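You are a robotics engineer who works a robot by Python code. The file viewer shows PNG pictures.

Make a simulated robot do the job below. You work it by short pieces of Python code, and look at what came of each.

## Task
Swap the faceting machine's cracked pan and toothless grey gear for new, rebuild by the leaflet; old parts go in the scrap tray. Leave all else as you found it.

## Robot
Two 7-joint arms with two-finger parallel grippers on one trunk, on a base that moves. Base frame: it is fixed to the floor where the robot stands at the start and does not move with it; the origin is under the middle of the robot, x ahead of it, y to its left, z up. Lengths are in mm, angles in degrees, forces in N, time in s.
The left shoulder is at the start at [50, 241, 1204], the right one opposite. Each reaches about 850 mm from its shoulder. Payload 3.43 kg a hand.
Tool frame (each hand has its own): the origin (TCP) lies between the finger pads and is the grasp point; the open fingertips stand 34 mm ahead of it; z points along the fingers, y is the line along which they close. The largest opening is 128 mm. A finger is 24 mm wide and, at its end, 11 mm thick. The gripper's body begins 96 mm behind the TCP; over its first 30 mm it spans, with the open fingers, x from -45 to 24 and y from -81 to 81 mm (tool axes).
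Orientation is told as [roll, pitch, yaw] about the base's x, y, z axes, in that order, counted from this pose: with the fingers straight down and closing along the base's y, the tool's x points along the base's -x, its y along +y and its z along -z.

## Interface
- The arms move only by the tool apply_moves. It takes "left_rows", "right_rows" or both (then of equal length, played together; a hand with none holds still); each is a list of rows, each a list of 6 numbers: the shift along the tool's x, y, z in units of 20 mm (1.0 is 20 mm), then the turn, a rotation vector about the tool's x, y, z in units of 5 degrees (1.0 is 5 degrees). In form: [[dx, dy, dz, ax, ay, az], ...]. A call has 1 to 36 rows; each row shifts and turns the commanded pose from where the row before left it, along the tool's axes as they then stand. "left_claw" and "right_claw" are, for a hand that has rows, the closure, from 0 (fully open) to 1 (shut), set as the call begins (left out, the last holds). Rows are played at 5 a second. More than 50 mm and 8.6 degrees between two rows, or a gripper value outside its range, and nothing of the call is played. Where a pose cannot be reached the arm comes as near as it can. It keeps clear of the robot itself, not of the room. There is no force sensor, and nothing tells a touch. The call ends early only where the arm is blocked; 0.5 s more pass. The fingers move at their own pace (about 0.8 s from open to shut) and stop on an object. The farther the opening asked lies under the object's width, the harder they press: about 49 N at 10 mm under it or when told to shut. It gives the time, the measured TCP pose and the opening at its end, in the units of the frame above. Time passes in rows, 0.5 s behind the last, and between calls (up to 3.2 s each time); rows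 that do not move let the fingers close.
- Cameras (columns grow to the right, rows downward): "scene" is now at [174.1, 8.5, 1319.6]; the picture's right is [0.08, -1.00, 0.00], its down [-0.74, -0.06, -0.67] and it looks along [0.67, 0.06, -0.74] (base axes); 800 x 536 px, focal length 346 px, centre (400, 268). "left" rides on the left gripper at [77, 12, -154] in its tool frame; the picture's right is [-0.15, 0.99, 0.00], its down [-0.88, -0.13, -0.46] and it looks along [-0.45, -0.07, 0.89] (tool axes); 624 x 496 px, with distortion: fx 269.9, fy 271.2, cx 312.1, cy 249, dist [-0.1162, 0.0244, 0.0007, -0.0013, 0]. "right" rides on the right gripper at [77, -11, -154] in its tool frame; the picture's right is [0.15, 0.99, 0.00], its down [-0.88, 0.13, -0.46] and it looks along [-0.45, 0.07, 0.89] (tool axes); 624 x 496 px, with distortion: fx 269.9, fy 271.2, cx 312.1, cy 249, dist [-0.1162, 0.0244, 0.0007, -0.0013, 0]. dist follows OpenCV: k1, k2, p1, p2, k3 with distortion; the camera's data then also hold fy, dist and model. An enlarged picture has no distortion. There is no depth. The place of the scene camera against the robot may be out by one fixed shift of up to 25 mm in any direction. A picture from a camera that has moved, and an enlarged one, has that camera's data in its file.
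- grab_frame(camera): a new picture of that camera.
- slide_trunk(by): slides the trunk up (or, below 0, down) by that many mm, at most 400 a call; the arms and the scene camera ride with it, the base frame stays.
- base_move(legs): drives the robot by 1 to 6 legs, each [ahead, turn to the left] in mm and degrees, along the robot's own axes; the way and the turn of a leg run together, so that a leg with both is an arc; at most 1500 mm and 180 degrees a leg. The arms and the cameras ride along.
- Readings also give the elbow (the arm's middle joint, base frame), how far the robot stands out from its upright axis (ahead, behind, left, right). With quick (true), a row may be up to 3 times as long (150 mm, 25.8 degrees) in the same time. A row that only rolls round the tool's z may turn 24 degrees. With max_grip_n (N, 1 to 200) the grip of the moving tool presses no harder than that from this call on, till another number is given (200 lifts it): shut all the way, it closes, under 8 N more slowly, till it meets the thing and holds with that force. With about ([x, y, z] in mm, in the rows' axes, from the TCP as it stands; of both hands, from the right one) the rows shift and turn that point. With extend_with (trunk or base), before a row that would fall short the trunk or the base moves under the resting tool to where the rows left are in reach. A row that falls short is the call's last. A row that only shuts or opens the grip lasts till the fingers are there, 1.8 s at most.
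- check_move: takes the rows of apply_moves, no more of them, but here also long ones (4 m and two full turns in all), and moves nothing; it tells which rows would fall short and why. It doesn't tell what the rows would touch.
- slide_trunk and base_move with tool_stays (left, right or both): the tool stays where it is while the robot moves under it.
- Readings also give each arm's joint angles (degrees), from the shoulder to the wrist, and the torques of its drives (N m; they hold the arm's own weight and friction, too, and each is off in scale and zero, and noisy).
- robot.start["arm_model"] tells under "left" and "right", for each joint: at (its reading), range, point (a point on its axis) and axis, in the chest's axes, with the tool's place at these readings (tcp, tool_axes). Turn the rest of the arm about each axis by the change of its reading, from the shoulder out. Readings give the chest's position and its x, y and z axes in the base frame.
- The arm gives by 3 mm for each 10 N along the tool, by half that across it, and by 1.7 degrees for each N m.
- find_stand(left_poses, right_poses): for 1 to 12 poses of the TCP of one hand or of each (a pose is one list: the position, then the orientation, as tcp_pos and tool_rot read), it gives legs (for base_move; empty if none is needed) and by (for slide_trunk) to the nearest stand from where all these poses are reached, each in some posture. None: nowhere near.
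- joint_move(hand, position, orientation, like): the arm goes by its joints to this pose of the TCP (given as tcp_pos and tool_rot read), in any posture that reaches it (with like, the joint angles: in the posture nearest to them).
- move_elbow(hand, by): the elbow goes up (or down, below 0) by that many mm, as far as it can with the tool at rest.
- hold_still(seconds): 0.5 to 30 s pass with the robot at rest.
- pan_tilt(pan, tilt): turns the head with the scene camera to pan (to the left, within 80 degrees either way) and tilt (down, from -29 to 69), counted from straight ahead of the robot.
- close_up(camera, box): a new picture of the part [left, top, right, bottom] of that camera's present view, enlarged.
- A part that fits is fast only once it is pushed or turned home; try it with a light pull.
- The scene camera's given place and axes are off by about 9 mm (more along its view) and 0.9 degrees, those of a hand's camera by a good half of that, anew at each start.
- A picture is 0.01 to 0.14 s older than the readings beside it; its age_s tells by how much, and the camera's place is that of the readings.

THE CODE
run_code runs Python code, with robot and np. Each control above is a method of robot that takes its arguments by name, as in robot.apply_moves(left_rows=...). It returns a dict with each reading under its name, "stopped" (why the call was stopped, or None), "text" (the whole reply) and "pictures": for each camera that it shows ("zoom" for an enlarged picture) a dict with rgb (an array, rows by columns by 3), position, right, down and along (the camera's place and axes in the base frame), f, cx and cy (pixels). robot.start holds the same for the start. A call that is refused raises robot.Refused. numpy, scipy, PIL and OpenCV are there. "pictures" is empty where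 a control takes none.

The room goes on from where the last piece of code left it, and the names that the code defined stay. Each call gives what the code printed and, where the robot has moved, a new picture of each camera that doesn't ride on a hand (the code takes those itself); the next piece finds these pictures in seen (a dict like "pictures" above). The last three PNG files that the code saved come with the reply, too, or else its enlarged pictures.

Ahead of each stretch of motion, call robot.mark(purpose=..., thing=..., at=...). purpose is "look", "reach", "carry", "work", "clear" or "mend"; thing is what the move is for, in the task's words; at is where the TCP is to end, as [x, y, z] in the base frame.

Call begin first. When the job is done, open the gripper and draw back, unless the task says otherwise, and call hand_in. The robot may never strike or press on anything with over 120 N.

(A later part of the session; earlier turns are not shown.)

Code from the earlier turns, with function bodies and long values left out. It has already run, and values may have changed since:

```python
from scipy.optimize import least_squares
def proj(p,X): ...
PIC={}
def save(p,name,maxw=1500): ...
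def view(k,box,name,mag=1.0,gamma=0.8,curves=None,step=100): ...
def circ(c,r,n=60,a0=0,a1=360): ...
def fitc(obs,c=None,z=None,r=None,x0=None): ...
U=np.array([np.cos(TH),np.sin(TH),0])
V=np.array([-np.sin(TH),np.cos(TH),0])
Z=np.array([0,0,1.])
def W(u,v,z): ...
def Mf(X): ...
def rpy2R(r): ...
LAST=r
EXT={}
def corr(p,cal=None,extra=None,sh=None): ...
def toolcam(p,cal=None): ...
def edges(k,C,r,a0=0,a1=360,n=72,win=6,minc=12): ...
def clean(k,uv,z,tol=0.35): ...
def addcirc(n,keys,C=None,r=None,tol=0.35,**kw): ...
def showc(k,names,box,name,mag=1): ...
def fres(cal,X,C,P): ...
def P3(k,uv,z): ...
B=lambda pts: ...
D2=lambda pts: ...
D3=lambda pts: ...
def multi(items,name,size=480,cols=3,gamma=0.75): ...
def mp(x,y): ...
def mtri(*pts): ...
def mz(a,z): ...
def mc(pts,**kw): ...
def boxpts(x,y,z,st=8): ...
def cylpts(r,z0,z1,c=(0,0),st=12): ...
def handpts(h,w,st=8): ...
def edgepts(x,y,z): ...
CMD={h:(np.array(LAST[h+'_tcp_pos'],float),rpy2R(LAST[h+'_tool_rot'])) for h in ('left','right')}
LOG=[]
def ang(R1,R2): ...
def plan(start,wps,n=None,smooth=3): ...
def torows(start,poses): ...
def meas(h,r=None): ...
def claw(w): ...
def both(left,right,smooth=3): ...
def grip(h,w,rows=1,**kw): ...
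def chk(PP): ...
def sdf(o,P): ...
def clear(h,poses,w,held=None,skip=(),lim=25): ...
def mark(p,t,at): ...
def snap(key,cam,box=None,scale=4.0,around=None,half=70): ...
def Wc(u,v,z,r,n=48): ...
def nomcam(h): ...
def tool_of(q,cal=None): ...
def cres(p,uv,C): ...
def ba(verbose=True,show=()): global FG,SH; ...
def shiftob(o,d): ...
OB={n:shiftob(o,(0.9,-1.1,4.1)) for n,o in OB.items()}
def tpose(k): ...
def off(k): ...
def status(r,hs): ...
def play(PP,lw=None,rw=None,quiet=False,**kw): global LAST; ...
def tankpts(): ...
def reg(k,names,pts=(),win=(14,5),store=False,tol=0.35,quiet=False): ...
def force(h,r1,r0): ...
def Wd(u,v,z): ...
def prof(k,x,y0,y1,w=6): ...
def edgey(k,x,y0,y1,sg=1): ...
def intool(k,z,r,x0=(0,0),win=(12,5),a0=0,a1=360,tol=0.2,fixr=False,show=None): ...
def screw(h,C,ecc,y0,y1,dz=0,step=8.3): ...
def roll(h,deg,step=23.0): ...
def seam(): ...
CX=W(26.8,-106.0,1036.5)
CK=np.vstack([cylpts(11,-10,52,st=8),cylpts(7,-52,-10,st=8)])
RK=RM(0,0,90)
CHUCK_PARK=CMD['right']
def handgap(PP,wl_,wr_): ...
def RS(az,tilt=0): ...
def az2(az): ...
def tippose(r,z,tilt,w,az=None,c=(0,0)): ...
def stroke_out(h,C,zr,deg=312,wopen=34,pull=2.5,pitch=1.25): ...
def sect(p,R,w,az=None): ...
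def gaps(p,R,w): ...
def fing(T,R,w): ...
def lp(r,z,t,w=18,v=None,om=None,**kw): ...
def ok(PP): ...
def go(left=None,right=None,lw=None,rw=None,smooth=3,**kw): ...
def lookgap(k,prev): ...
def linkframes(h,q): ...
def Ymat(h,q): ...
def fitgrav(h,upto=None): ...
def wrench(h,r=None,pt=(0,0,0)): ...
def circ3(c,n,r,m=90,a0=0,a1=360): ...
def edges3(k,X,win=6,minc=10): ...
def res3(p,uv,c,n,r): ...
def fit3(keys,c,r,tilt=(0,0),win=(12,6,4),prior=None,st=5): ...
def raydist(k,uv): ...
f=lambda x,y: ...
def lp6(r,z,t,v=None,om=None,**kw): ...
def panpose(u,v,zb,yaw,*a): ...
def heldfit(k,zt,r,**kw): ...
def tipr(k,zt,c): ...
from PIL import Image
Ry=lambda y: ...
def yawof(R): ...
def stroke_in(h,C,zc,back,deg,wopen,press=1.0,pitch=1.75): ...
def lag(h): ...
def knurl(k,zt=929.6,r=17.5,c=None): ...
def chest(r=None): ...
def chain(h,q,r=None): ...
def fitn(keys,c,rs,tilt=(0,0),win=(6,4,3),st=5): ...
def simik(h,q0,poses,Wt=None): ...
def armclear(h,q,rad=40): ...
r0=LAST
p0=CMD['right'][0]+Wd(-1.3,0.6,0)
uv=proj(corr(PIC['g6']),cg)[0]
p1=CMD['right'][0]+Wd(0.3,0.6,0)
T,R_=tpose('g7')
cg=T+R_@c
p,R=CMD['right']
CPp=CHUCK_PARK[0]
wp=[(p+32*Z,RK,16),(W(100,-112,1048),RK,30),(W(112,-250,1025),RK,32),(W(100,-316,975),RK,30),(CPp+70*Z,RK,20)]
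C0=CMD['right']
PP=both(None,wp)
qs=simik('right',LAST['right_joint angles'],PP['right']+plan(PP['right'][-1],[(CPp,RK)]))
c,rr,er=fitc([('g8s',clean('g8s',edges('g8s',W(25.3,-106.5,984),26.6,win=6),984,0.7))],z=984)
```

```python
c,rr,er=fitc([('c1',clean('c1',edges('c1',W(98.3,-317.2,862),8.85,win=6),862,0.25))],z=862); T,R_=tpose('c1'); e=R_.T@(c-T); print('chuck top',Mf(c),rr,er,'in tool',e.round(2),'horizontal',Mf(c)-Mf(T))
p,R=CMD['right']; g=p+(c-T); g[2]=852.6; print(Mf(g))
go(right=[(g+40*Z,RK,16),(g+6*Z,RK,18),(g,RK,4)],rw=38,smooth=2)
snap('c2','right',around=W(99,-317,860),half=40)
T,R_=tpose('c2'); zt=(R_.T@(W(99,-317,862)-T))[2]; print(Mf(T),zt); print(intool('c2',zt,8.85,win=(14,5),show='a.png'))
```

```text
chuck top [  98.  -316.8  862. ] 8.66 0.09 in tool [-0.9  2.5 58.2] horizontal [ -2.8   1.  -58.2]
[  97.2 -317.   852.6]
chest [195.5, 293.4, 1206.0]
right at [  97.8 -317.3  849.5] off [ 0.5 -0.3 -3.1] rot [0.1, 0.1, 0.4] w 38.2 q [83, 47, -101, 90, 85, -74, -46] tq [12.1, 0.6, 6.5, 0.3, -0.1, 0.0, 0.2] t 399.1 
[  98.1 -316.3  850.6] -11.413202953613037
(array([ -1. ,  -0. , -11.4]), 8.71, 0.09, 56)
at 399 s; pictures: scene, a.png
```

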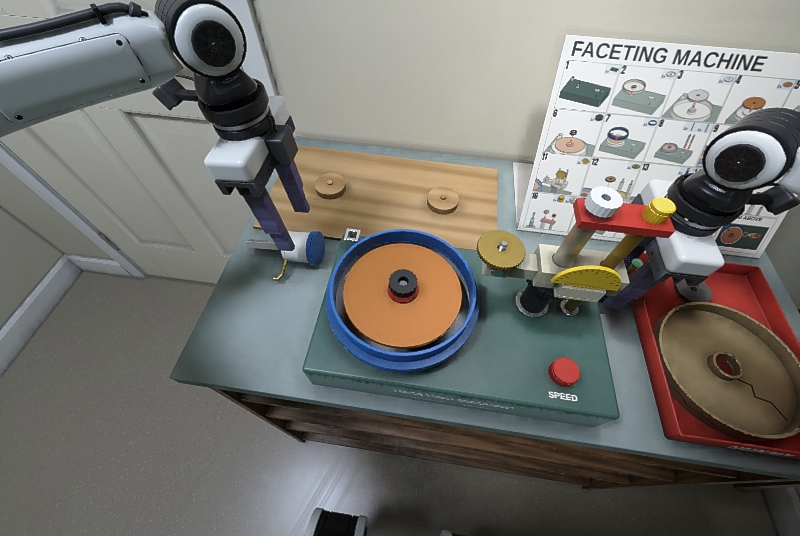

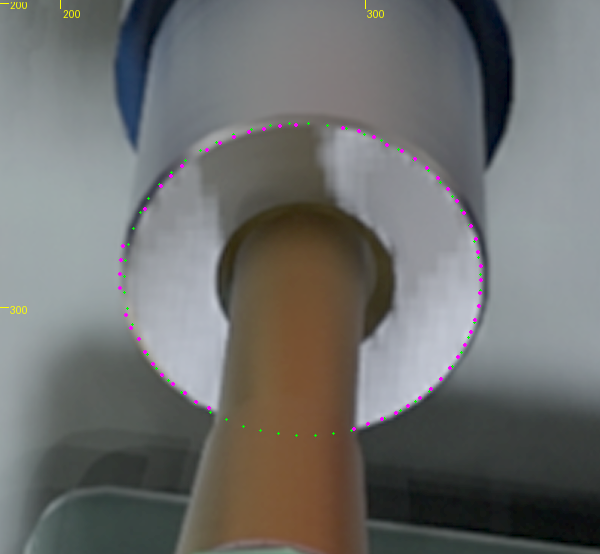

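```python
grip('right',0)
print(CK.min(0),CK.max(0))
p,R=CMD['right']
tg=W(26.0,-106.0,1052)
wp=[(p+20*Z,RK,12),(W(100,-318,985),Ry(103),30,8),(W(108,-250,1062),Ry(145),30,8),(W(98,-120,1080),Ry(200),30,8),(W(32,-105,1072),Ry(228),24,8),(tg+6*Z,Ry(232),10),(tg,Ry(232),5)]
PP=both(None,wp); ok(PP)
clear('right',PP['right'][1:],21,CK,skip=('chuck','table')); print(min(handgap(PP,66,21)))
qs=simik('right',LAST['right_joint angles'],PP['right']); print(min(armclear('right',q)[0] for q in qs),qs[-1].round())
for c_,r_ in LOG:
    if np.linalg.norm((c_['right'][0]-CX)[:2])<3 and r_['time_s']<100: print(r_['time_s'],Mf(c_['right'][0]),Mf(np.array(r_['right_tcp_pos'])),round(yawof(rpy2R(r_['right_tool_rot']))),r_['right_width'],r_['right_joint torques'][6],round(r_['right_joint angles'][6]))
```

```text
chest [195.4, 293.4, 1206.0]
right at [  97.7 -317.3  849.4] off [ 0.4 -0.3 -3.2] rot [0.1, 0.1, 0.4] w 20.2 q [83, 47, -101, 90, 85, -74, -46] tq [12.2, 0.5, 6.7, 0.2, -0.1, 0.0, 0.2] t 399.9 
[-11. -11. -52.] [11. 11. 52.]
right clearance [(7.0, 'held', 'stud', 24), (16.0, 'held', 'gear', 24), (20.9, 'fing', 'bar', 22), (22.9, 'fing', 'knobs', 20)]
173
(58.7, 'knobs') [  99.   23.  -86.  100.   99.  -96. -154.]
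33.1 [  25.2 -106.  1140. ] [  24.8 -105.9 1138.1] -60 41.9 0.12 131
35.2 [  26.6 -105.6 1036.5] [  25.6 -104.  1035.1] -60 41.9 0.13 134
35.9 [  26.6 -105.6 1036.5] [  25.8 -104.  1035. ] -60 20.4 0.1 134
37.0 [  26.6 -105.6 1044.5] [  25.6 -105.6 1039.5] -60 20.4 0.13 134
40.4 [  26.6 -105.6 1036.5] [  26.2 -105.  1036.3] -60 20.4 0.09 135
41.9 [  26.6 -105.6 1036.5] [  26.2 -105.  1036.3] -60 20.4 0.23 134
43.1 [  26.6 -105.6 1036.5] [  26.5 -105.  1036.2] -60 20.4 0.16 135
44.3 [  26.6 -105.6 1046.5] [  26.6 -105.2 1038.9] -60 20.4 0.1 135
45.2 [  26.6 -105.6 1051.5] [  25.9 -104.4 1039.8] -60 20.4 0.14 135
46.3 [  26.6 -105.6 1057.5] [  26.  -104.5 1040. ] -60 20.5 0.16 134
47.8 [  26.6 -105.6 1043.5] [  25.9 -104.9 1036.7] -60 20.4 0.33 135
49.1 [  26.6 -105.6 1043.5] [  26.1 -104.9 1037.1] -45 20.4 0.12 120
52.5 [  26.6 -105.6 1043.5] [  27.3 -107.7 1038.5] 60 20.4 0.1 18
57.1 [  27.8 -104.7 1043.1] [  27.3 -105.9 1037.6] -128 20.4 0.15 -154
57.7 [  26.8 -106.  1037.5] [  27.2 -105.8 1037.4] -128 20.4 0.1 -154
58.7 [  26.8 -106.  1037.5] [  27.  -104.6 1036.1] -128 34.1 0.18 -154
62.0 [  26.8 -106.  1037.5] [  25.8 -104.2 1035.9] -83 34.1 0.1 158
62.8 [  26.8 -106.  1037.5] [  26.1 -104.1 1036.6] -83 20.1 0.18 158
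66.4 [  26.8 -106.  1040.5] [  26.9 -104.8 1037.5] -128 20.1 0.13 -154
67.2 [  26.8 -106.  1040.5] [  26.8 -104.4 1038.3] -128 34.3 0.17 -154
70.9 [  26.8 -106.  1038.6] [  26.2 -105.1 1036.3] -83 34.3 0.1 158
71.4 [  26.8 -106.  1038.6] [  27.5 -104.6 1035.8] -83 20.4 0.16 158
75.1 [  26.8 -106.  1041.6] [  28.  -105.2 1037.4] -128 20.4 0.11 -154
75.8 [  26.8 -106.  1041.6] [  25.1 -105.9 1040.3] -128 34.3 0.2 -153
79.2 [  26.8 -106.  1039.7] [  26.4 -104.3 1036.9] -83 34.3 0.11 158
80.0 [  26.8 -106.  1039.7] [  27.5 -103.7 1037.2] -83 20.5 0.13 158
83.6 [  26.8 -106.  1042.7] [  27.1 -104.8 1039.6] -128 20.5 0.1 -154
84.3 [  26.8 -106.  1042.7] [  26.6 -104.9 1042.1] -128 34.3 0.18 -154
87.8 [  26.8 -106.  1040.8] [  26.  -104.6 1038.7] -83 34.3 0.11 158
88.8 [  26.8 -106.  1040.8] [  26.5 -104.  1038.9] -83 20.6 0.14 158
92.4 [  26.8 -106.  1043.8] [  26.8 -104.7 1040.8] -128 20.6 0.15 -154
93.6 [  26.8 -106.  1052.8] [  26.2 -105.8 1051.5] -128 20.6 0.23 -153
at 400 s; pictures: scene
```

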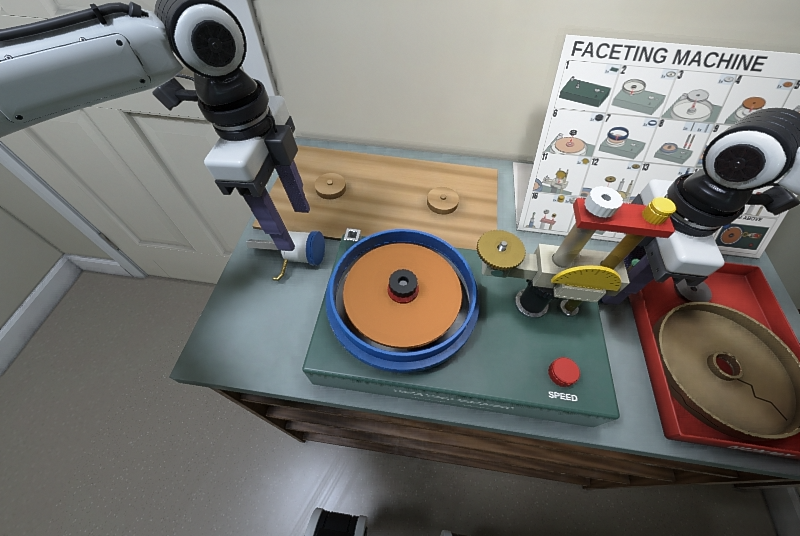

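```python
mark('carry','chuck with dop',tg)
play(PP)
snap('c3','right',around=W(25,-106,1000),half=120)
snap('c3s','scene',[465,200,555,290],6); EXT['c3s']=EXT['sn'].copy()
save(PIC['c3'],'a.png'); save(PIC['c3s'],'b.png')
```

```text
chest [195.3, 294.0, 1204.8]
right at [  28.3 -105.6 1050.5] off [ 2.3  0.4 -1.5] rot [0.11, 0.3, -0.0] w 20.2 q [98, 23, -85, 100, 99, -97, -154] tq [12.3, 0.6, 6.8, -0.8, -0.1, 0.0, 0.2] t 405.5
at 406 s; pictures: scene, a.png, b.png
```

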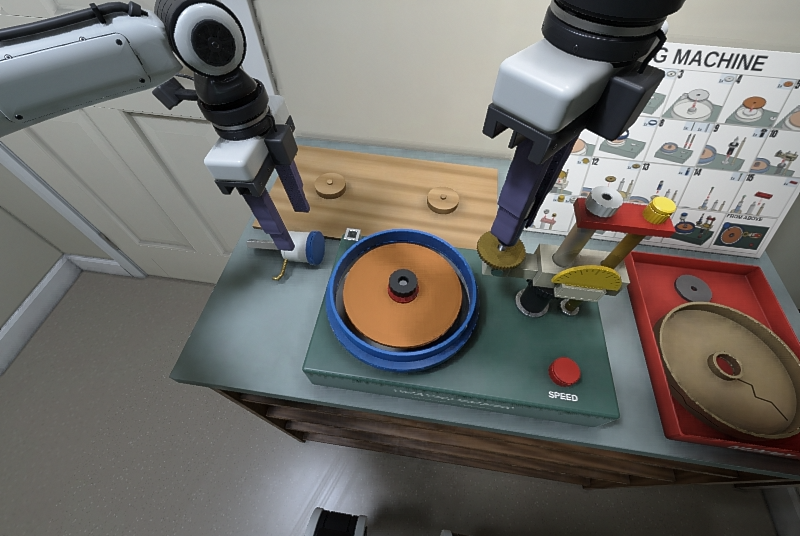

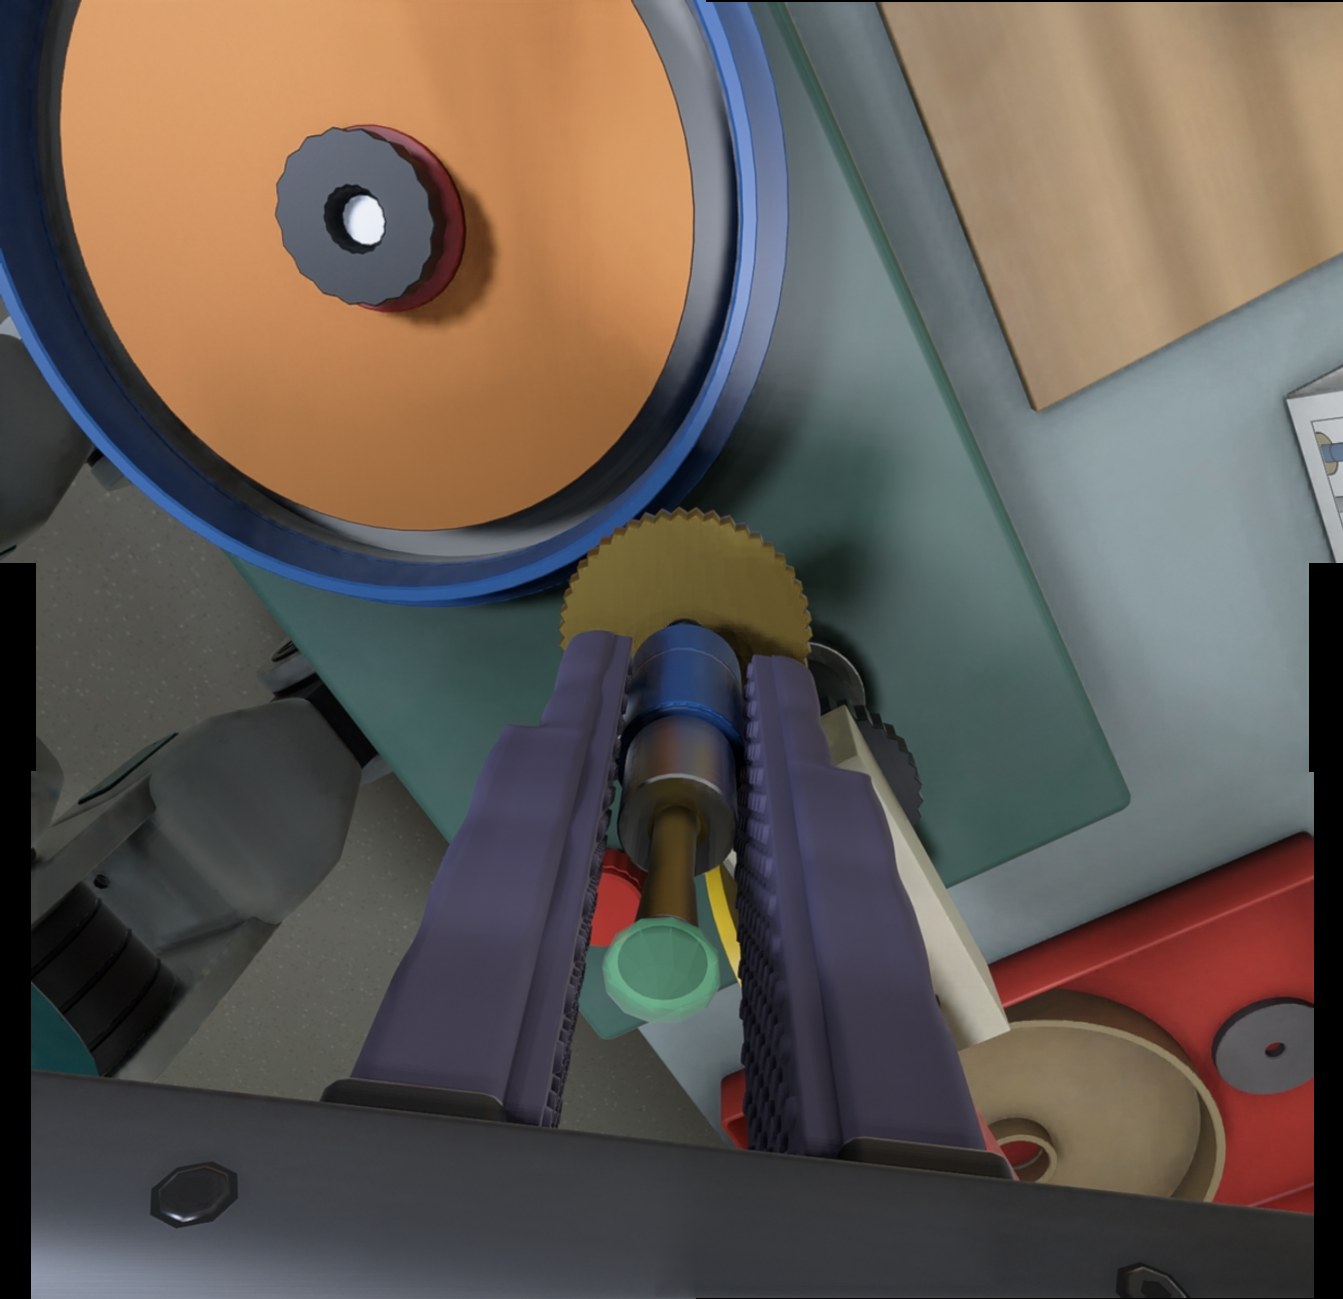

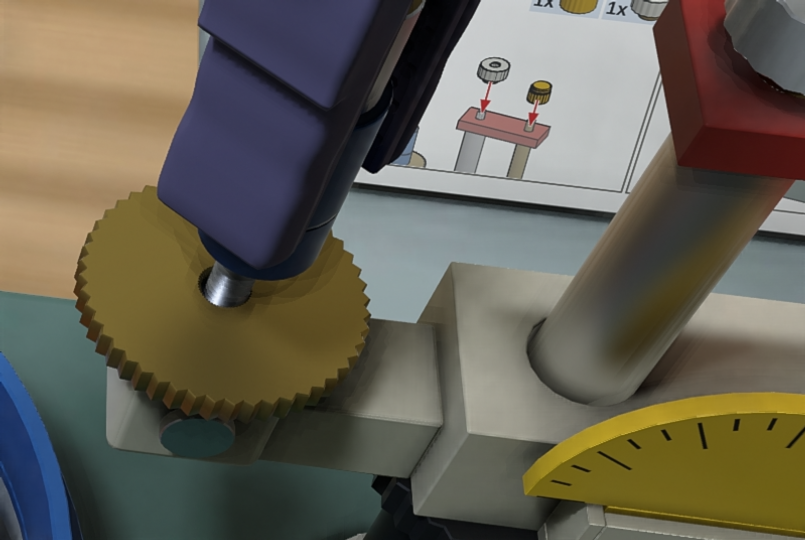

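```python
def regs(k,names=('nut','ringo2','ringi2')): return reg(k,list(names),win=(6,3),tol=0.5)
snap('c3w','scene',[320,200,555,385],4); EXT['c3w']=EXT['sn'].copy(); regs('c3w'); EXT['c3s']=EXT['c3w'].copy()
c,rr,er=fitc([('c3s',clean('c3s',edges('c3s',W(25.3,-106.5,984),26.5,win=6),984,0.6))],z=984); print('gear scene',Mf(c),rr,er)
reg('c3',['nut','ringo2','ringi2','lap2'],win=(8,4),tol=0.5); off('c3')
c_,rr,er=fitc([('c3',clean('c3',edges('c3',W(25.3,-106.5,984),26.5,win=6),984,0.6))],z=984,r=26.4); print('gear hand',Mf(c_),rr,er)
T,R_=tpose('c3'); ct,rr,er,n=intool('c3',-12,8.75,x0=(-1,0),win=(12,5)); print('top in tool',ct,rr,er,n,Mf(T+R_@ct))
cb=T+R_@(ct+[0,0,62]); print('bottom',Mf(cb))
a=view('c3',[540,490,830,900],None,2.4,0.55,[circ(cb,11),circ(T+R_@ct,8.75),circ(c_,26.5),circ(c_,4.9)])
b=view('c3s',[60,120,400,440],None,2.4,0.55,[circ(cb,11),circ(c,26.5),circ(W(25.4,-106.3,984),4)])
im=Image.new('RGB',(a.width+b.width,max(a.height,b.height))); im.paste(a,(0,0)); im.paste(b,(a.width,0)); im.save('a.png')
```

```text
c3w ext [-0.33, 0.09, -0.37, 0.01, -0.02, 0.0] {'nut': (67, 0.76), 'ringo2': (72, 0.42), 'ringi2': (72, 0.74)}
gear scene [  26.4 -106.3  984. ] 26.43 0.29
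c3 ext [-0.0, -0.21, 0.46, 0.06, 0.05, 0.0] {'nut': (68, 1.2), 'ringo2': (40, 0.58), 'ringi2': (38, 1.14), 'lap2': (50, 0.86)}
c3 tool [  26.4 -107.7 1050.9] minus cmd [ 0.4 -1.7 -1.1] rot [-0.02, 0.46, 0.06]
gear hand [  26.1 -106.6  984. ] 26.4 0.31
top in tool [ -0.7  -0.2 -12. ] 8.72 0.09 44 [  25.9 -108.1 1062.9]
bottom [  25.4 -108.2 1000.9]
at 406 s; pictures: a.png
```

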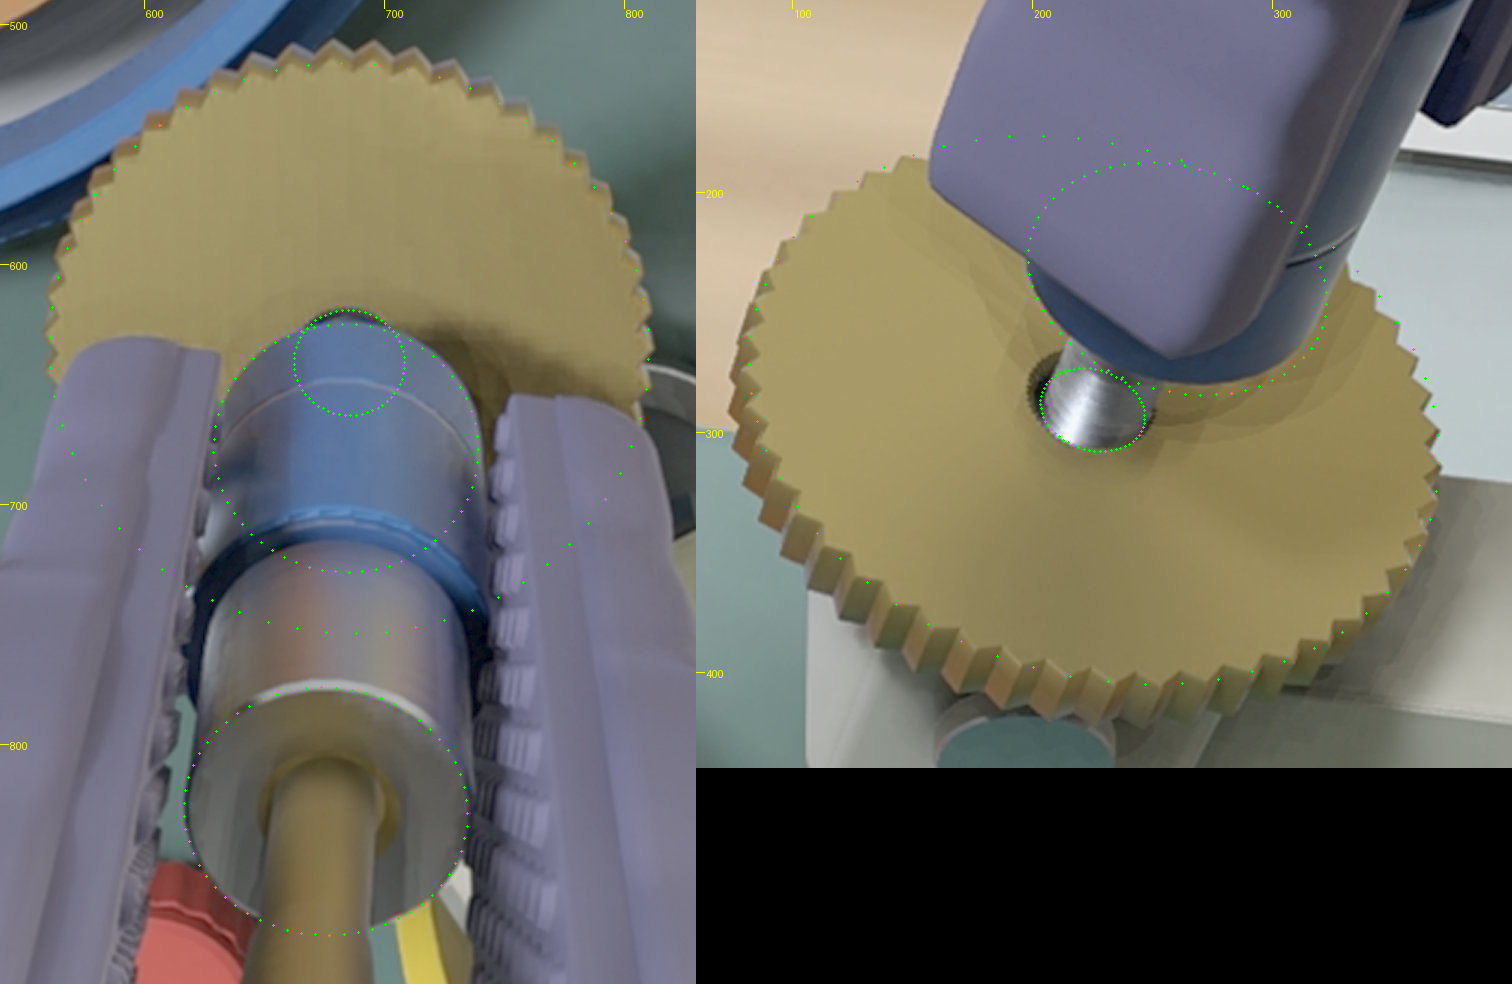

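```python
arc=lambda c,r,a0,a1,n=40: np.array([c+r*(np.cos(t)*U+np.sin(t)*V) for t in np.radians(np.linspace(a0,a1,n))])
def chuckbot(kh,ks,c0,yaw):
    c=c0.copy()
    for w in (7,4):
        Eh=edges3(kh,arc(c,11,yaw-180-62,yaw-180-24,14),w); Eh2=edges3(kh,arc(c,11,yaw-180+24,yaw-180+60,14),w); Eh=np.vstack([Eh,Eh2])
        Es=edges3(ks,arc(c,11,110,232),w)
        s=least_squares(lambda y:np.r_[res3(corr(PIC[kh]),Eh,y,Z,11),res3(corr(PIC[ks]),Es,y,Z,11),(y[2]-c0[2])/1.0],c,loss='cauchy',f_scale=0.7); c=s.x
    print('bottom',Mf(c),len(Eh),len(Es),np.round(np.median(np.abs(s.fun)),2)); return c
cb2=chuckbot('c3','c3s',cb+Wd(0.7,0.3,0),232)
EXT['g8s']=EXT['sn'].copy()
g_,rr,er=fitc([('g8s',clean('g8s',edges('g8s',W(26,-106.3,984),26.5,win=6),984,0.6))],z=984)
s_,r_,er=fitc([('g8s',clean('g8s',edges('g8s',W(26.3,-106.5,992),3.1,win=4),992,0.2))],z=992); print('gear',Mf(g_),'stud top',Mf(s_),r_,er)
a=view('c3',[590,590,780,760],None,4,0.55,[circ(cb2,11)])
b=view('c3s',[170,170,360,340],None,4,0.55,[circ(cb2,11),circ(W(25.9,-106.7,984),4),circ(W(25.9,-106.7,989),4)])
im=Image.new('RGB',(a.width+b.width,max(a.height,b.height))); im.paste(a,(0,0)); im.paste(b,(a.width,0)); im.save('a.png')
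```

```text
bottom [  25.7 -107.7 1001.7] 28 39 0.22
gear [  26.6 -106.   984. ] stud top [  27.1 -106.8  992. ] 2.99 0.03
at 406 s; pictures: a.png
```

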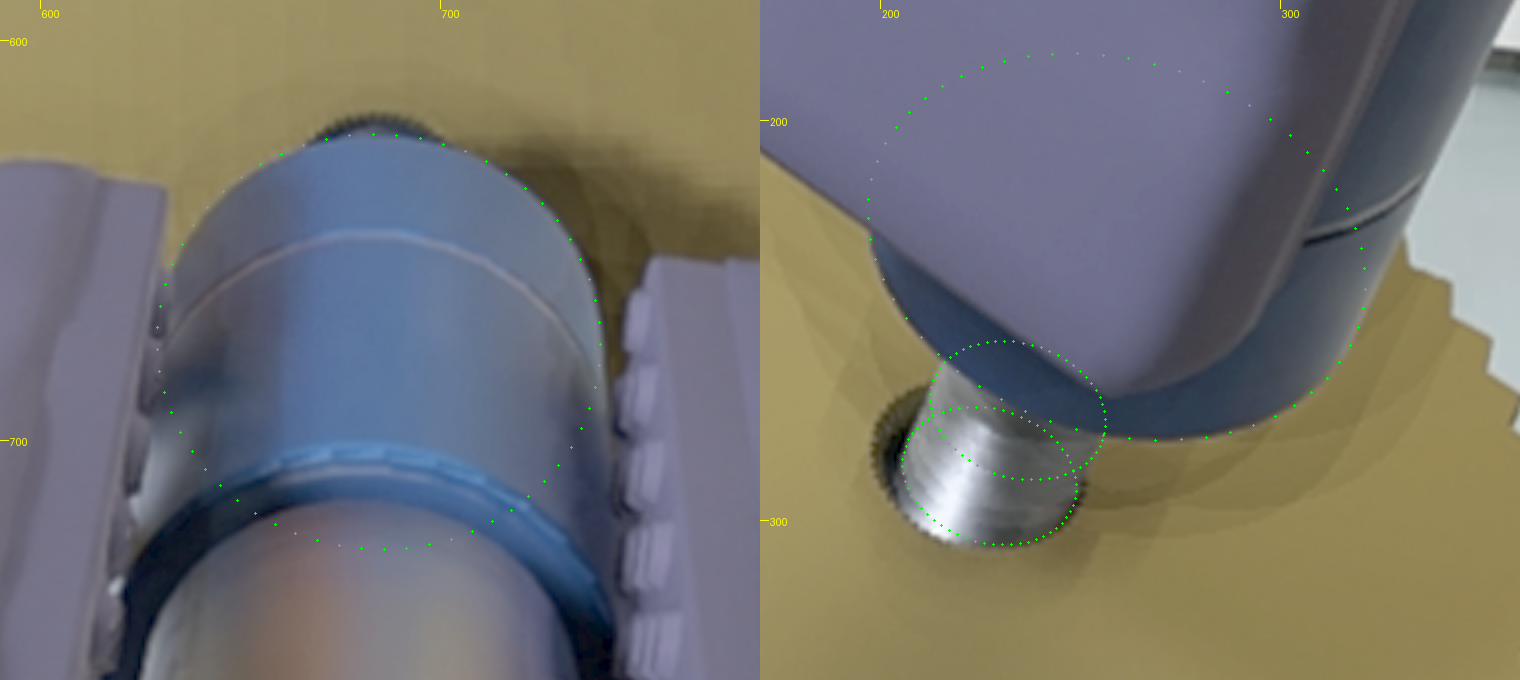

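```python
r0=LAST
p0=CMD['right'][0]+Wd(0.25,1.0,-7.5); R=CMD['right'][1]
go(right=[(p0,R,3)],smooth=2)
def chk_chuck(k,c0):
    snap(k,'right',around=W(25,-106,1000),half=120); snap(k+'s','scene',[465,200,555,290],6); snap(k+'w','scene',[320,200,555,385],4); EXT[k+'w']=EXT['sn'].copy(); reg(k+'w',['nut','ringo2','ringi2'],win=(6,3),tol=0.5,quiet=True); EXT[k+'s']=EXT[k+'w'].copy()
    reg(k,['nut','ringo2','ringi2','lap2'],win=(8,4),tol=0.5,quiet=True); off(k)
    for kk in (k+'s',k):
        c_,rr,er=fitc([(kk,clean(kk,edges(kk,W(26.2,-106.4,984),26.5,win=6),984,0.6))],z=984,r=26.4); print('gear',kk,Mf(c_),er)
    cb=chuckbot(k,k+'s',c0,yawof(CMD['right'][1])%360)
    uv=proj(corr(PIC[k]),cb)[0]; a=view(k,[uv[0]-95,uv[1]-90,uv[0]+95,uv[1]+80],None,4,0.55,[circ(cb,11)])
    uv=proj(corr(PIC[k+'s']),cb)[0]; b=view(k+'s',[uv[0]-95,uv[1]-70,uv[0]+95,uv[1]+100],None,4,0.55,[circ(cb,11),circ(W(25.9,-106.6,984),4)])
    im=Image.new('RGB',(a.width+b.width,max(a.height,b.height))); im.paste(a,(0,0)); im.paste(b,(a.width,0)); im.save('a.png'); return cb
cb3=chk_chuck('c4',W(25.9,-106.7,994.2)); print(force('right',LAST,r0))
```

```text
chest [195.3, 294.0, 1204.8]
right at [  27.4 -105.5 1043.1] off [ 1.2 -0.5 -1.4] rot [0.11, 0.3, -0.0] w 20.2 q [98, 23, -86, 100, 98, -96, -154] tq [12.4, 0.7, 7.0, -0.7, -0.0, 0.0, 0.2] t 406.6 
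c4 tool [  26.4 -106.9 1043. ] minus cmd [ 0.1 -1.9 -1.5] rot [-0.08, 0.55, -0.06]
gear c4s [  26.7 -106.1  984. ] 0.32
gear c4 [  26.3 -106.   984. ] 0.7
bottom [  25.7 -106.9  993.8] 28 35 0.24
[ 0.4  0.3 -0.6]
at 407 s; pictures: scene, a.png
```

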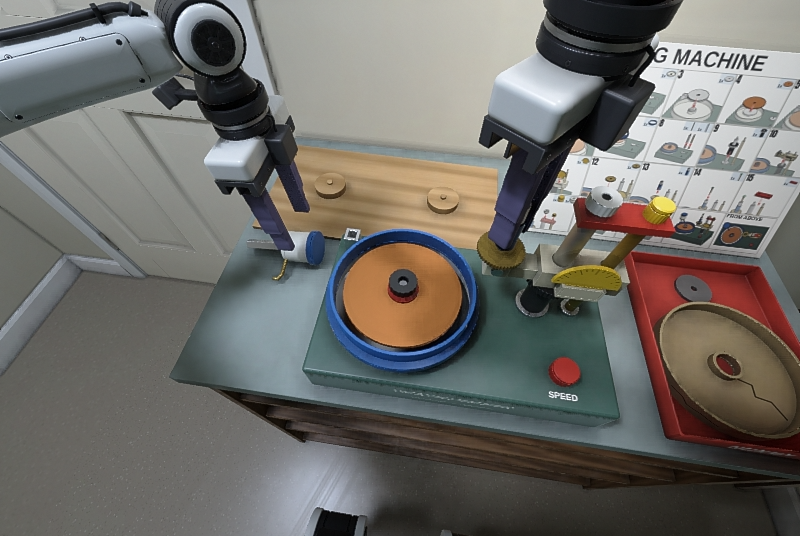

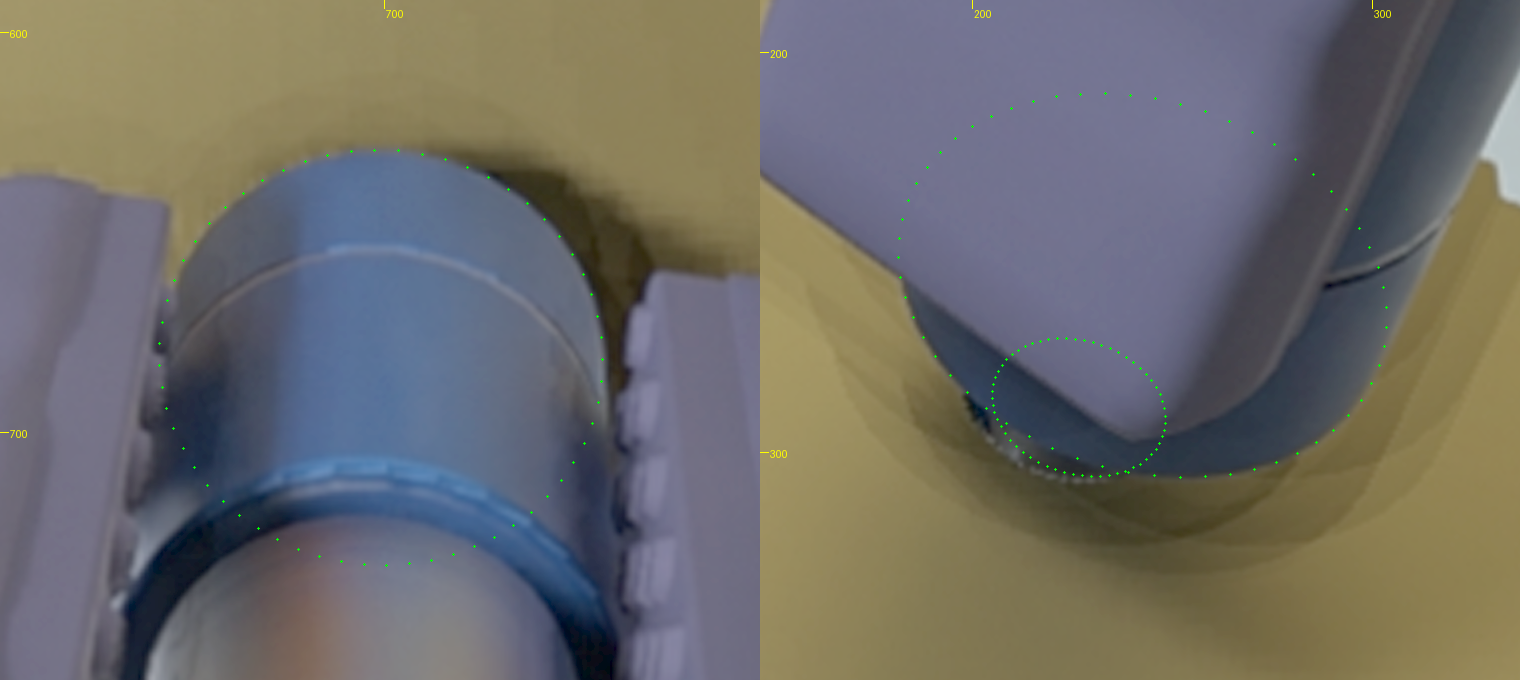

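```python
r0=LAST
p1=CMD['right'][0]+Wd(0.4,0.4,0)
go(right=[(p1-1*Z,R,1.5),(p1-7*Z,R,2.2)],smooth=2)
cb4=chk_chuck('c5',W(26.1,-106.4,989)); print(force('right',LAST,r0))
```

```text
right at [  28.1 -104.8 1038.2] off [ 1.5 -0.2  0.7] rot [-0.16, 0.12, 0.0] w 20.2 q [97, 22, -86, 100, 98, -96, -154] tq [9.9, -0.2, 5.1, -0.5, 0.1, 0.6, 0.2] t 407.7 
c5 tool [  26.2 -106.2 1039.4] minus cmd [-0.4 -1.6  1.9] rot [-0.31, 0.28, -0.05]
gear c5s [  26.8 -106.   984. ] 0.31
gear c5 [  26.2 -106.4  984. ] 0.67
bottom [  25.7 -106.5  990.1] 28 33 0.11
[-0.3 -2.2  7.1]
at 408 s; pictures: scene, a.png
```

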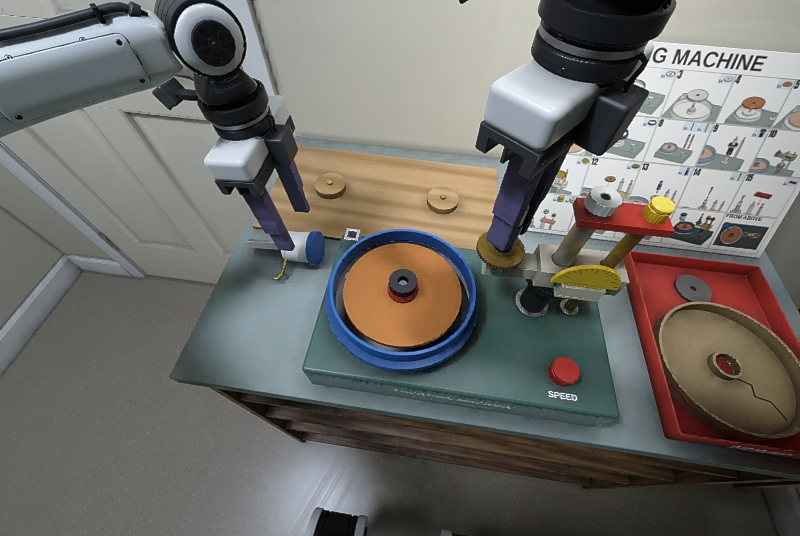

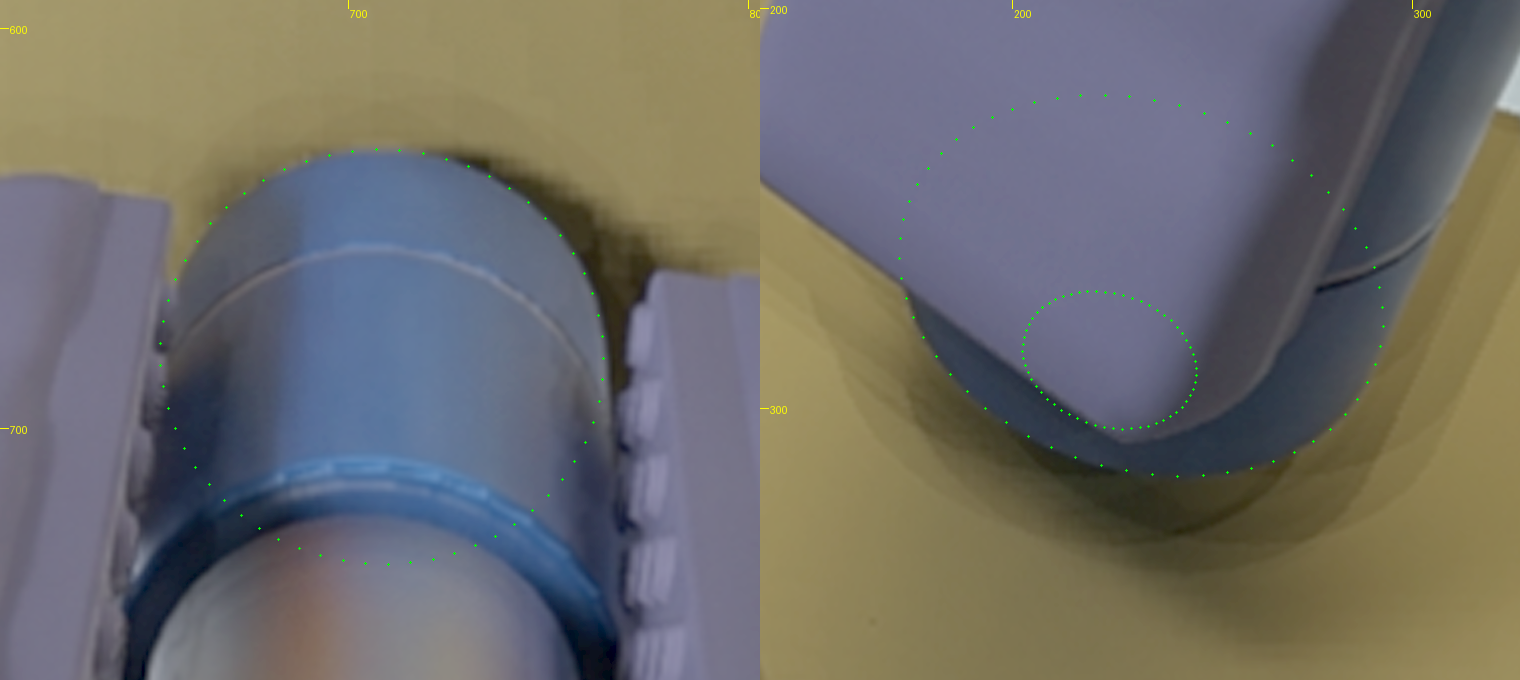

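```python
p,R=CMD['right']; q=p+Wd(-0.25,-0.3,0)
C0=CMD['right']; CMD['right']=(q,R); P=[(q,R)]+roll('right',-317,step=15); CMD['right']=C0
ok({'right':P[:1]}); clear('right',P,21,skip=('chuck','stud','gear'))
mark('work','chuck with dop',q)
play({'right':P}); print(force('right',LAST,r0),wrench('right')[0])
def chucktop(k):
    snap(k+'w','scene',[320,200,555,385],4); EXT[k+'w']=EXT['sn'].copy(); reg(k+'w',['nut','ringo2','ringi2'],win=(6,3),tol=0.5,quiet=True)
    snap(k+'s','scene',[475,165,565,275],6); EXT[k+'s']=EXT[k+'w'].copy()
chucktop('c6')
snap('c6','right',around=W(25,-106,1000),half=120); reg('c6',['nut','ringo2','ringi2','lap2'],win=(8,4),tol=0.5,quiet=True); off('c6')
T,R_=tpose('c6'); ct,rr,er,n=intool('c6',-12,8.75,x0=(-0.7,0),win=(10,5)); print('top in tool',ct,rr,er,n,Mf(T+R_@ct))
save(PIC['c6s'],'a.png')
```

```text
right clearance [(18.6, 'fing', 'bar', 15), (21.6, 'fing', 'knobs', 15)]
right at [  27.9 -104.4 1038.5] off [1.5 0.5 1. ] rot [-0.31, 0.07, 0.3] w 20.2 q [117, 20, -109, 100, 114, -78, 158] tq [10.6, 1.4, 5.0, -2.6, -0.0, 0.1, 0.2] t 413.1 
[-5.3  0.5  6.3] [-0.5 -0.2  3.7]
c6 tool [  26.5 -106.3 1037.3] minus cmd [ 0.1 -1.4 -0.2] rot [-0.32, 0.06, 0.14]
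top in tool [ -0.4  -0.3 -12. ] 8.82 0.09 52 [  26.2 -106.7 1049.3]
at 413 s; pictures: scene, a.png
```

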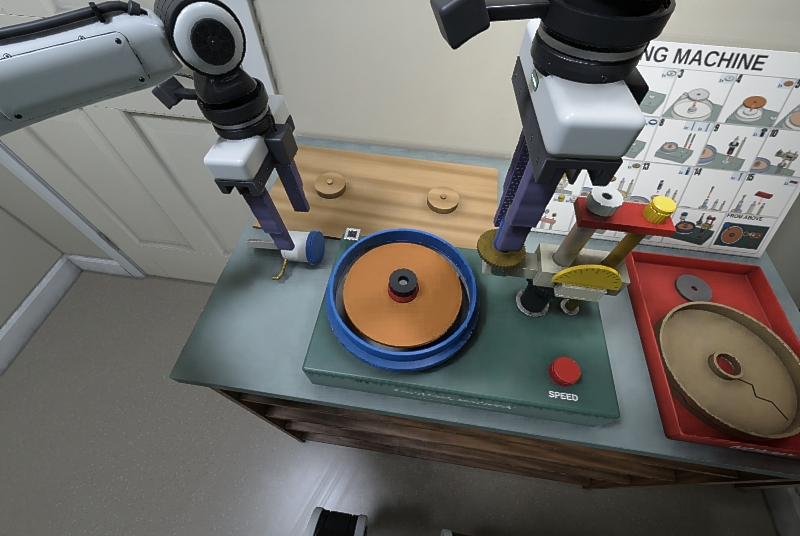

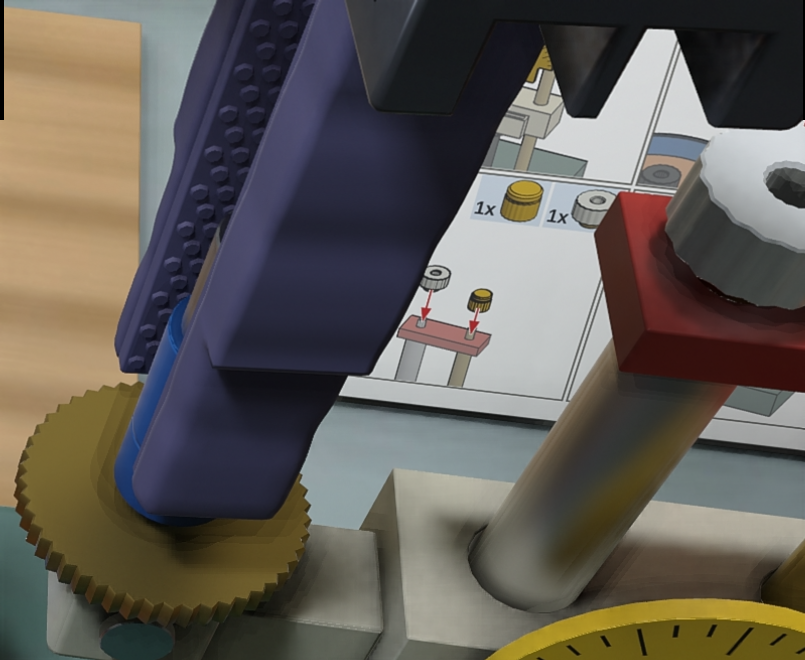

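```python
def gapz(ks,a0,a1,z0,show=None):
    g_,rr,er=fitc([(ks,clean(ks,edges(ks,W(26.6,-106.1,984),26.5,win=6),984,0.6))],z=984,r=26.42)
    c=g_+Wd(-0.9,-0.45,0); z=z0
    for w in (8,4):
        E=edges3(ks,arc(np.r_[c[:2],z],11,a0,a1),w)
        s=least_squares(lambda y:res3(corr(PIC[ks]),E,np.r_[c[:2],y[0]],Z,11),[z],loss='cauchy',f_scale=0.7); z=s.x[0]
    print(ks,'gear',Mf(g_),'bottom z',round(z,2),len(E),round(float(np.median(np.abs(s.fun))),2))
    cb=np.r_[c[:2],z]; uv=proj(corr(PIC[ks]),W(26,-106.4,988))[0]
    return view(ks,[uv[0]-90,uv[1]-80,uv[0]+90,uv[1]+90],None,2.8,0.5,[arc(cb,11,a0,a1,12)])
ims=[gapz('c4s',125,175,994),gapz('c5s',125,175,990),gapz('c6s',125,160,989)]
im=Image.new('RGB',(sum(i.width for i in ims),ims[0].height)); x=0
for i in ims: im.paste(i,(x,0)); x+=i.width
im.save('a.png')
```

```text
c4s gear [  26.7 -106.1  984. ] bottom z 993.82 33 0.41
c5s gear [  26.7 -105.9  984. ] bottom z 990.04 40 0.24
c6s gear [  27.2 -106.   984. ] bottom z 988.74 40 0.05
at 413 s; pictures: a.png
```

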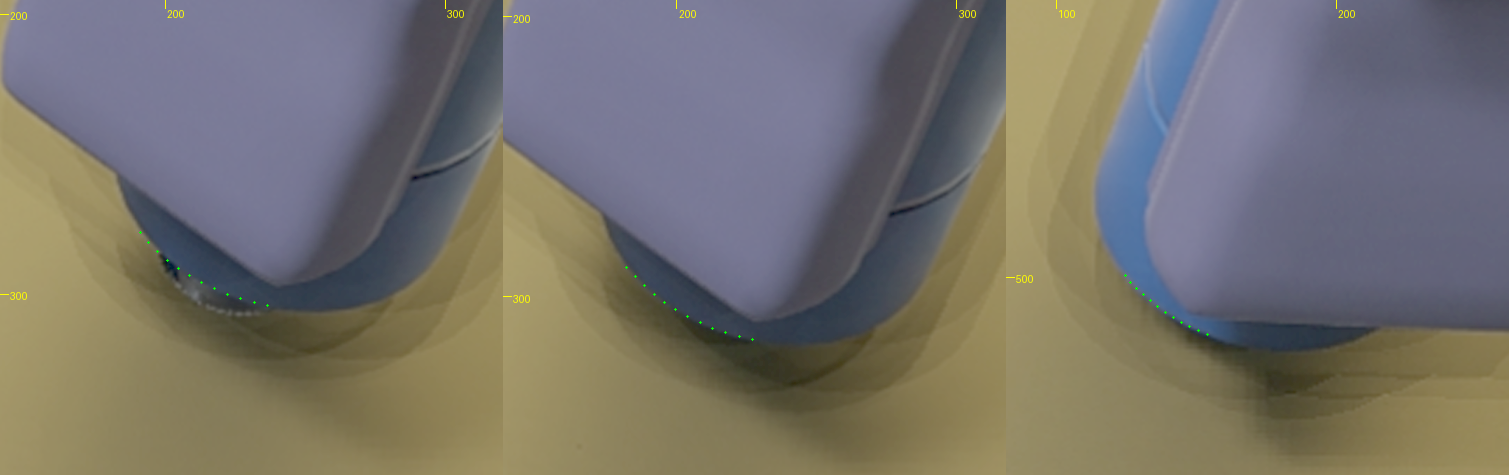

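```python
AXC=W(26.3,-105.0,0)
zc=stroke_in('right',AXC,1039.0,317,317,34,press=1.2,pitch=1.25)
chucktop('c7'); i1=gapz('c7s',125,160,987.6)
zc=stroke_in('right',AXC,1038.0,317,317,34,press=1.2,pitch=1.25)
chucktop('c8'); i2=gapz('c8s',125,160,986.5)
im=Image.new('RGB',(i1.width*2,i1.height)); im.paste(i1,(0,0)); im.paste(i2,(i1.width,0)); im.save('a.png')
```

```text
right at [  26.8 -106.  1034.5] off [ 0.5 -1.  -2.7] rot [-0.42, 0.16, 0.1] w 20.4 q [116, 20, -109, 100, 113, -78, 159] tq [12.0, 1.0, 7.0, -2.4, 0.3, 0.6, 0.2] t 421.3 
tq7 0.19 -> 0.2 z 1036.2 -> 1034.5 [ 0.4 -2.6 -0.5]
c7s gear [  26.9 -106.   984. ] bottom z 987.73 40 0.0
right at [  27.8 -105.5 1034.9] off [ 1.5 -0.5 -1.3] rot [-0.41, 0.06, -0.0] w 20.6 q [115, 20, -108, 100, 112, -79, 159] tq [12.0, -0.1, 7.0, -2.2, 0.5, 0.8, 0.2] t 429.8 
tq7 0.16 -> 0.17 z 1036.6 -> 1034.9 [ 0.9 -3.5  0.2]
c8s gear [  26.8 -106.   984. ] bottom z 986.85 40 0.0
at 430 s; pictures: scene, a.png
```

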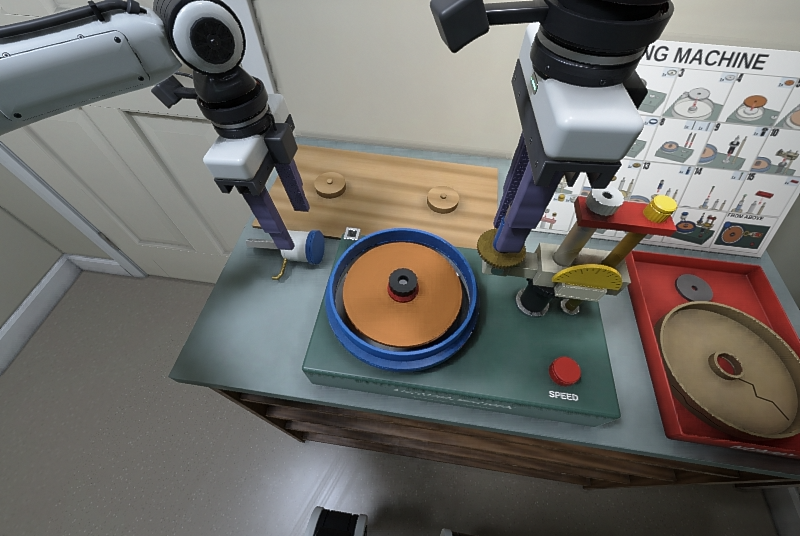

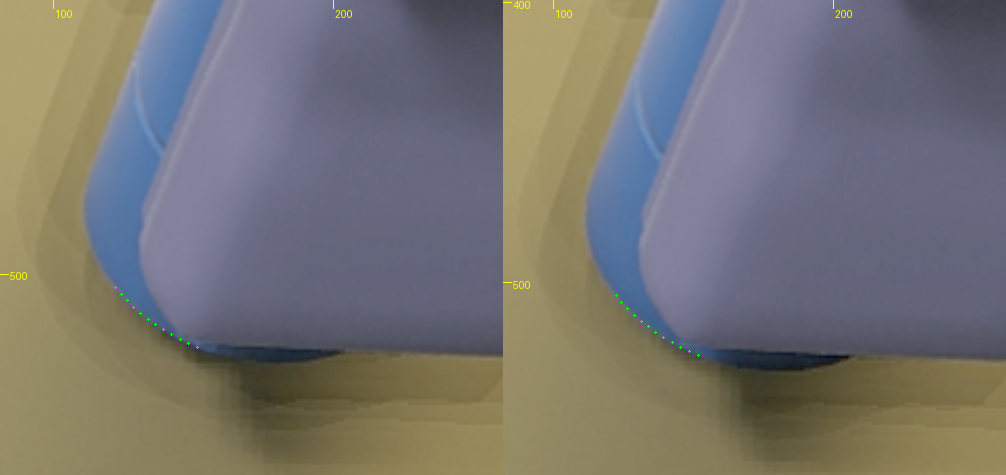

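```python
AXC=W(26.4,-105.6,0)
zc=stroke_in('right',AXC,1038.0,317,317,34,press=1.2,pitch=1.25)
print('lag',lag('right'))
chucktop('c9'); i1=gapz('c9s',125,160,985.7); i1.save('a.png')
```

```text
right at [  27.6 -105.9 1034.3] off [ 1.2 -0.3 -1.9] rot [-0.32, 0.17, -0.0] w 20.6 q [114, 21, -107, 100, 112, -79, 159] tq [12.4, 0.6, 6.1, -2.3, 0.1, 0.0, 0.2] t 438.2 
tq7 0.15 -> 0.17 z 1035.5 -> 1034.3 [ 0.4 -0.1 -0.2]
lag -0.0010471970194032565
c9s gear [  27.1 -106.1  984. ] bottom z 985.66 40 0.02
at 438 s; pictures: scene, a.png
```

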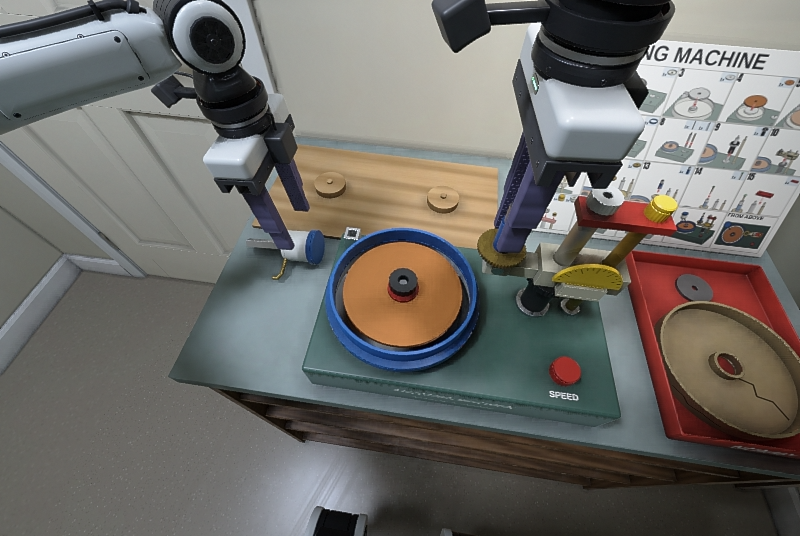

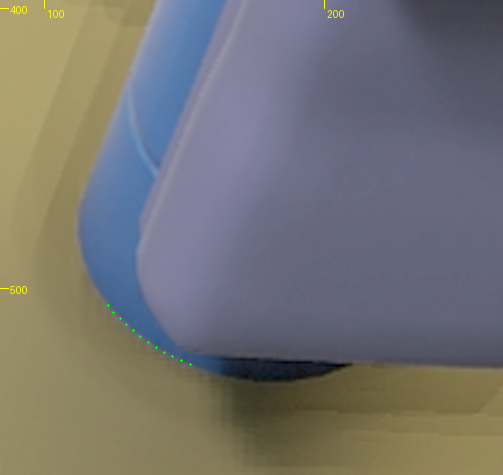

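```python
zc=stroke_in('right',AXC,1037.5,317,135,34,press=1.2,pitch=1.25)
print(lag('right')); tot=135
while tot<310 and abs(LAST['right_joint torques'][6]-0.17)<0.17:
    play({'right':roll('right',-45.5)},quiet=True); tot+=45.5
    print(tot,'tq7',LAST['right_joint torques'][6],'lag',round(lag('right'),2),'z',LAST['right_tcp_pos'][2],'w',LAST['right_width'])
chucktop('c10'); save(PIC['c10s'],'a.png')
snap('c10','right',around=W(25,-106,1030),half=60); save(PIC['c10'],'b.png')
```

```text
chest [194.4, 294.7, 1200.5]
chest [194.4, 294.6, 1200.5]
chest [193.9, 294.1, 1201.8]
right at [  28.2 -105.4 1034.5] off [ 1.8  0.2 -1.6] rot [-0.3, -0.04, -0.2] w 20.4 q [102, 23, -92, 100, 102, -91, -19] tq [11.6, 0.0, 5.6, -1.2, 0.2, 0.1, 0.2] t 445.0 
tq7 0.19 -> 0.19 z 1035.1 -> 1034.5 [ 0.7 -0.4  2.8]
-0.20000000000001705
180.5 tq7 0.32 lag 0.1 z 1034.3 w 20.4
226.0 tq7 0.48 lag 0.9 z 1034.5 w 20.3
at 447 s; pictures: scene, a.png, b.png
```

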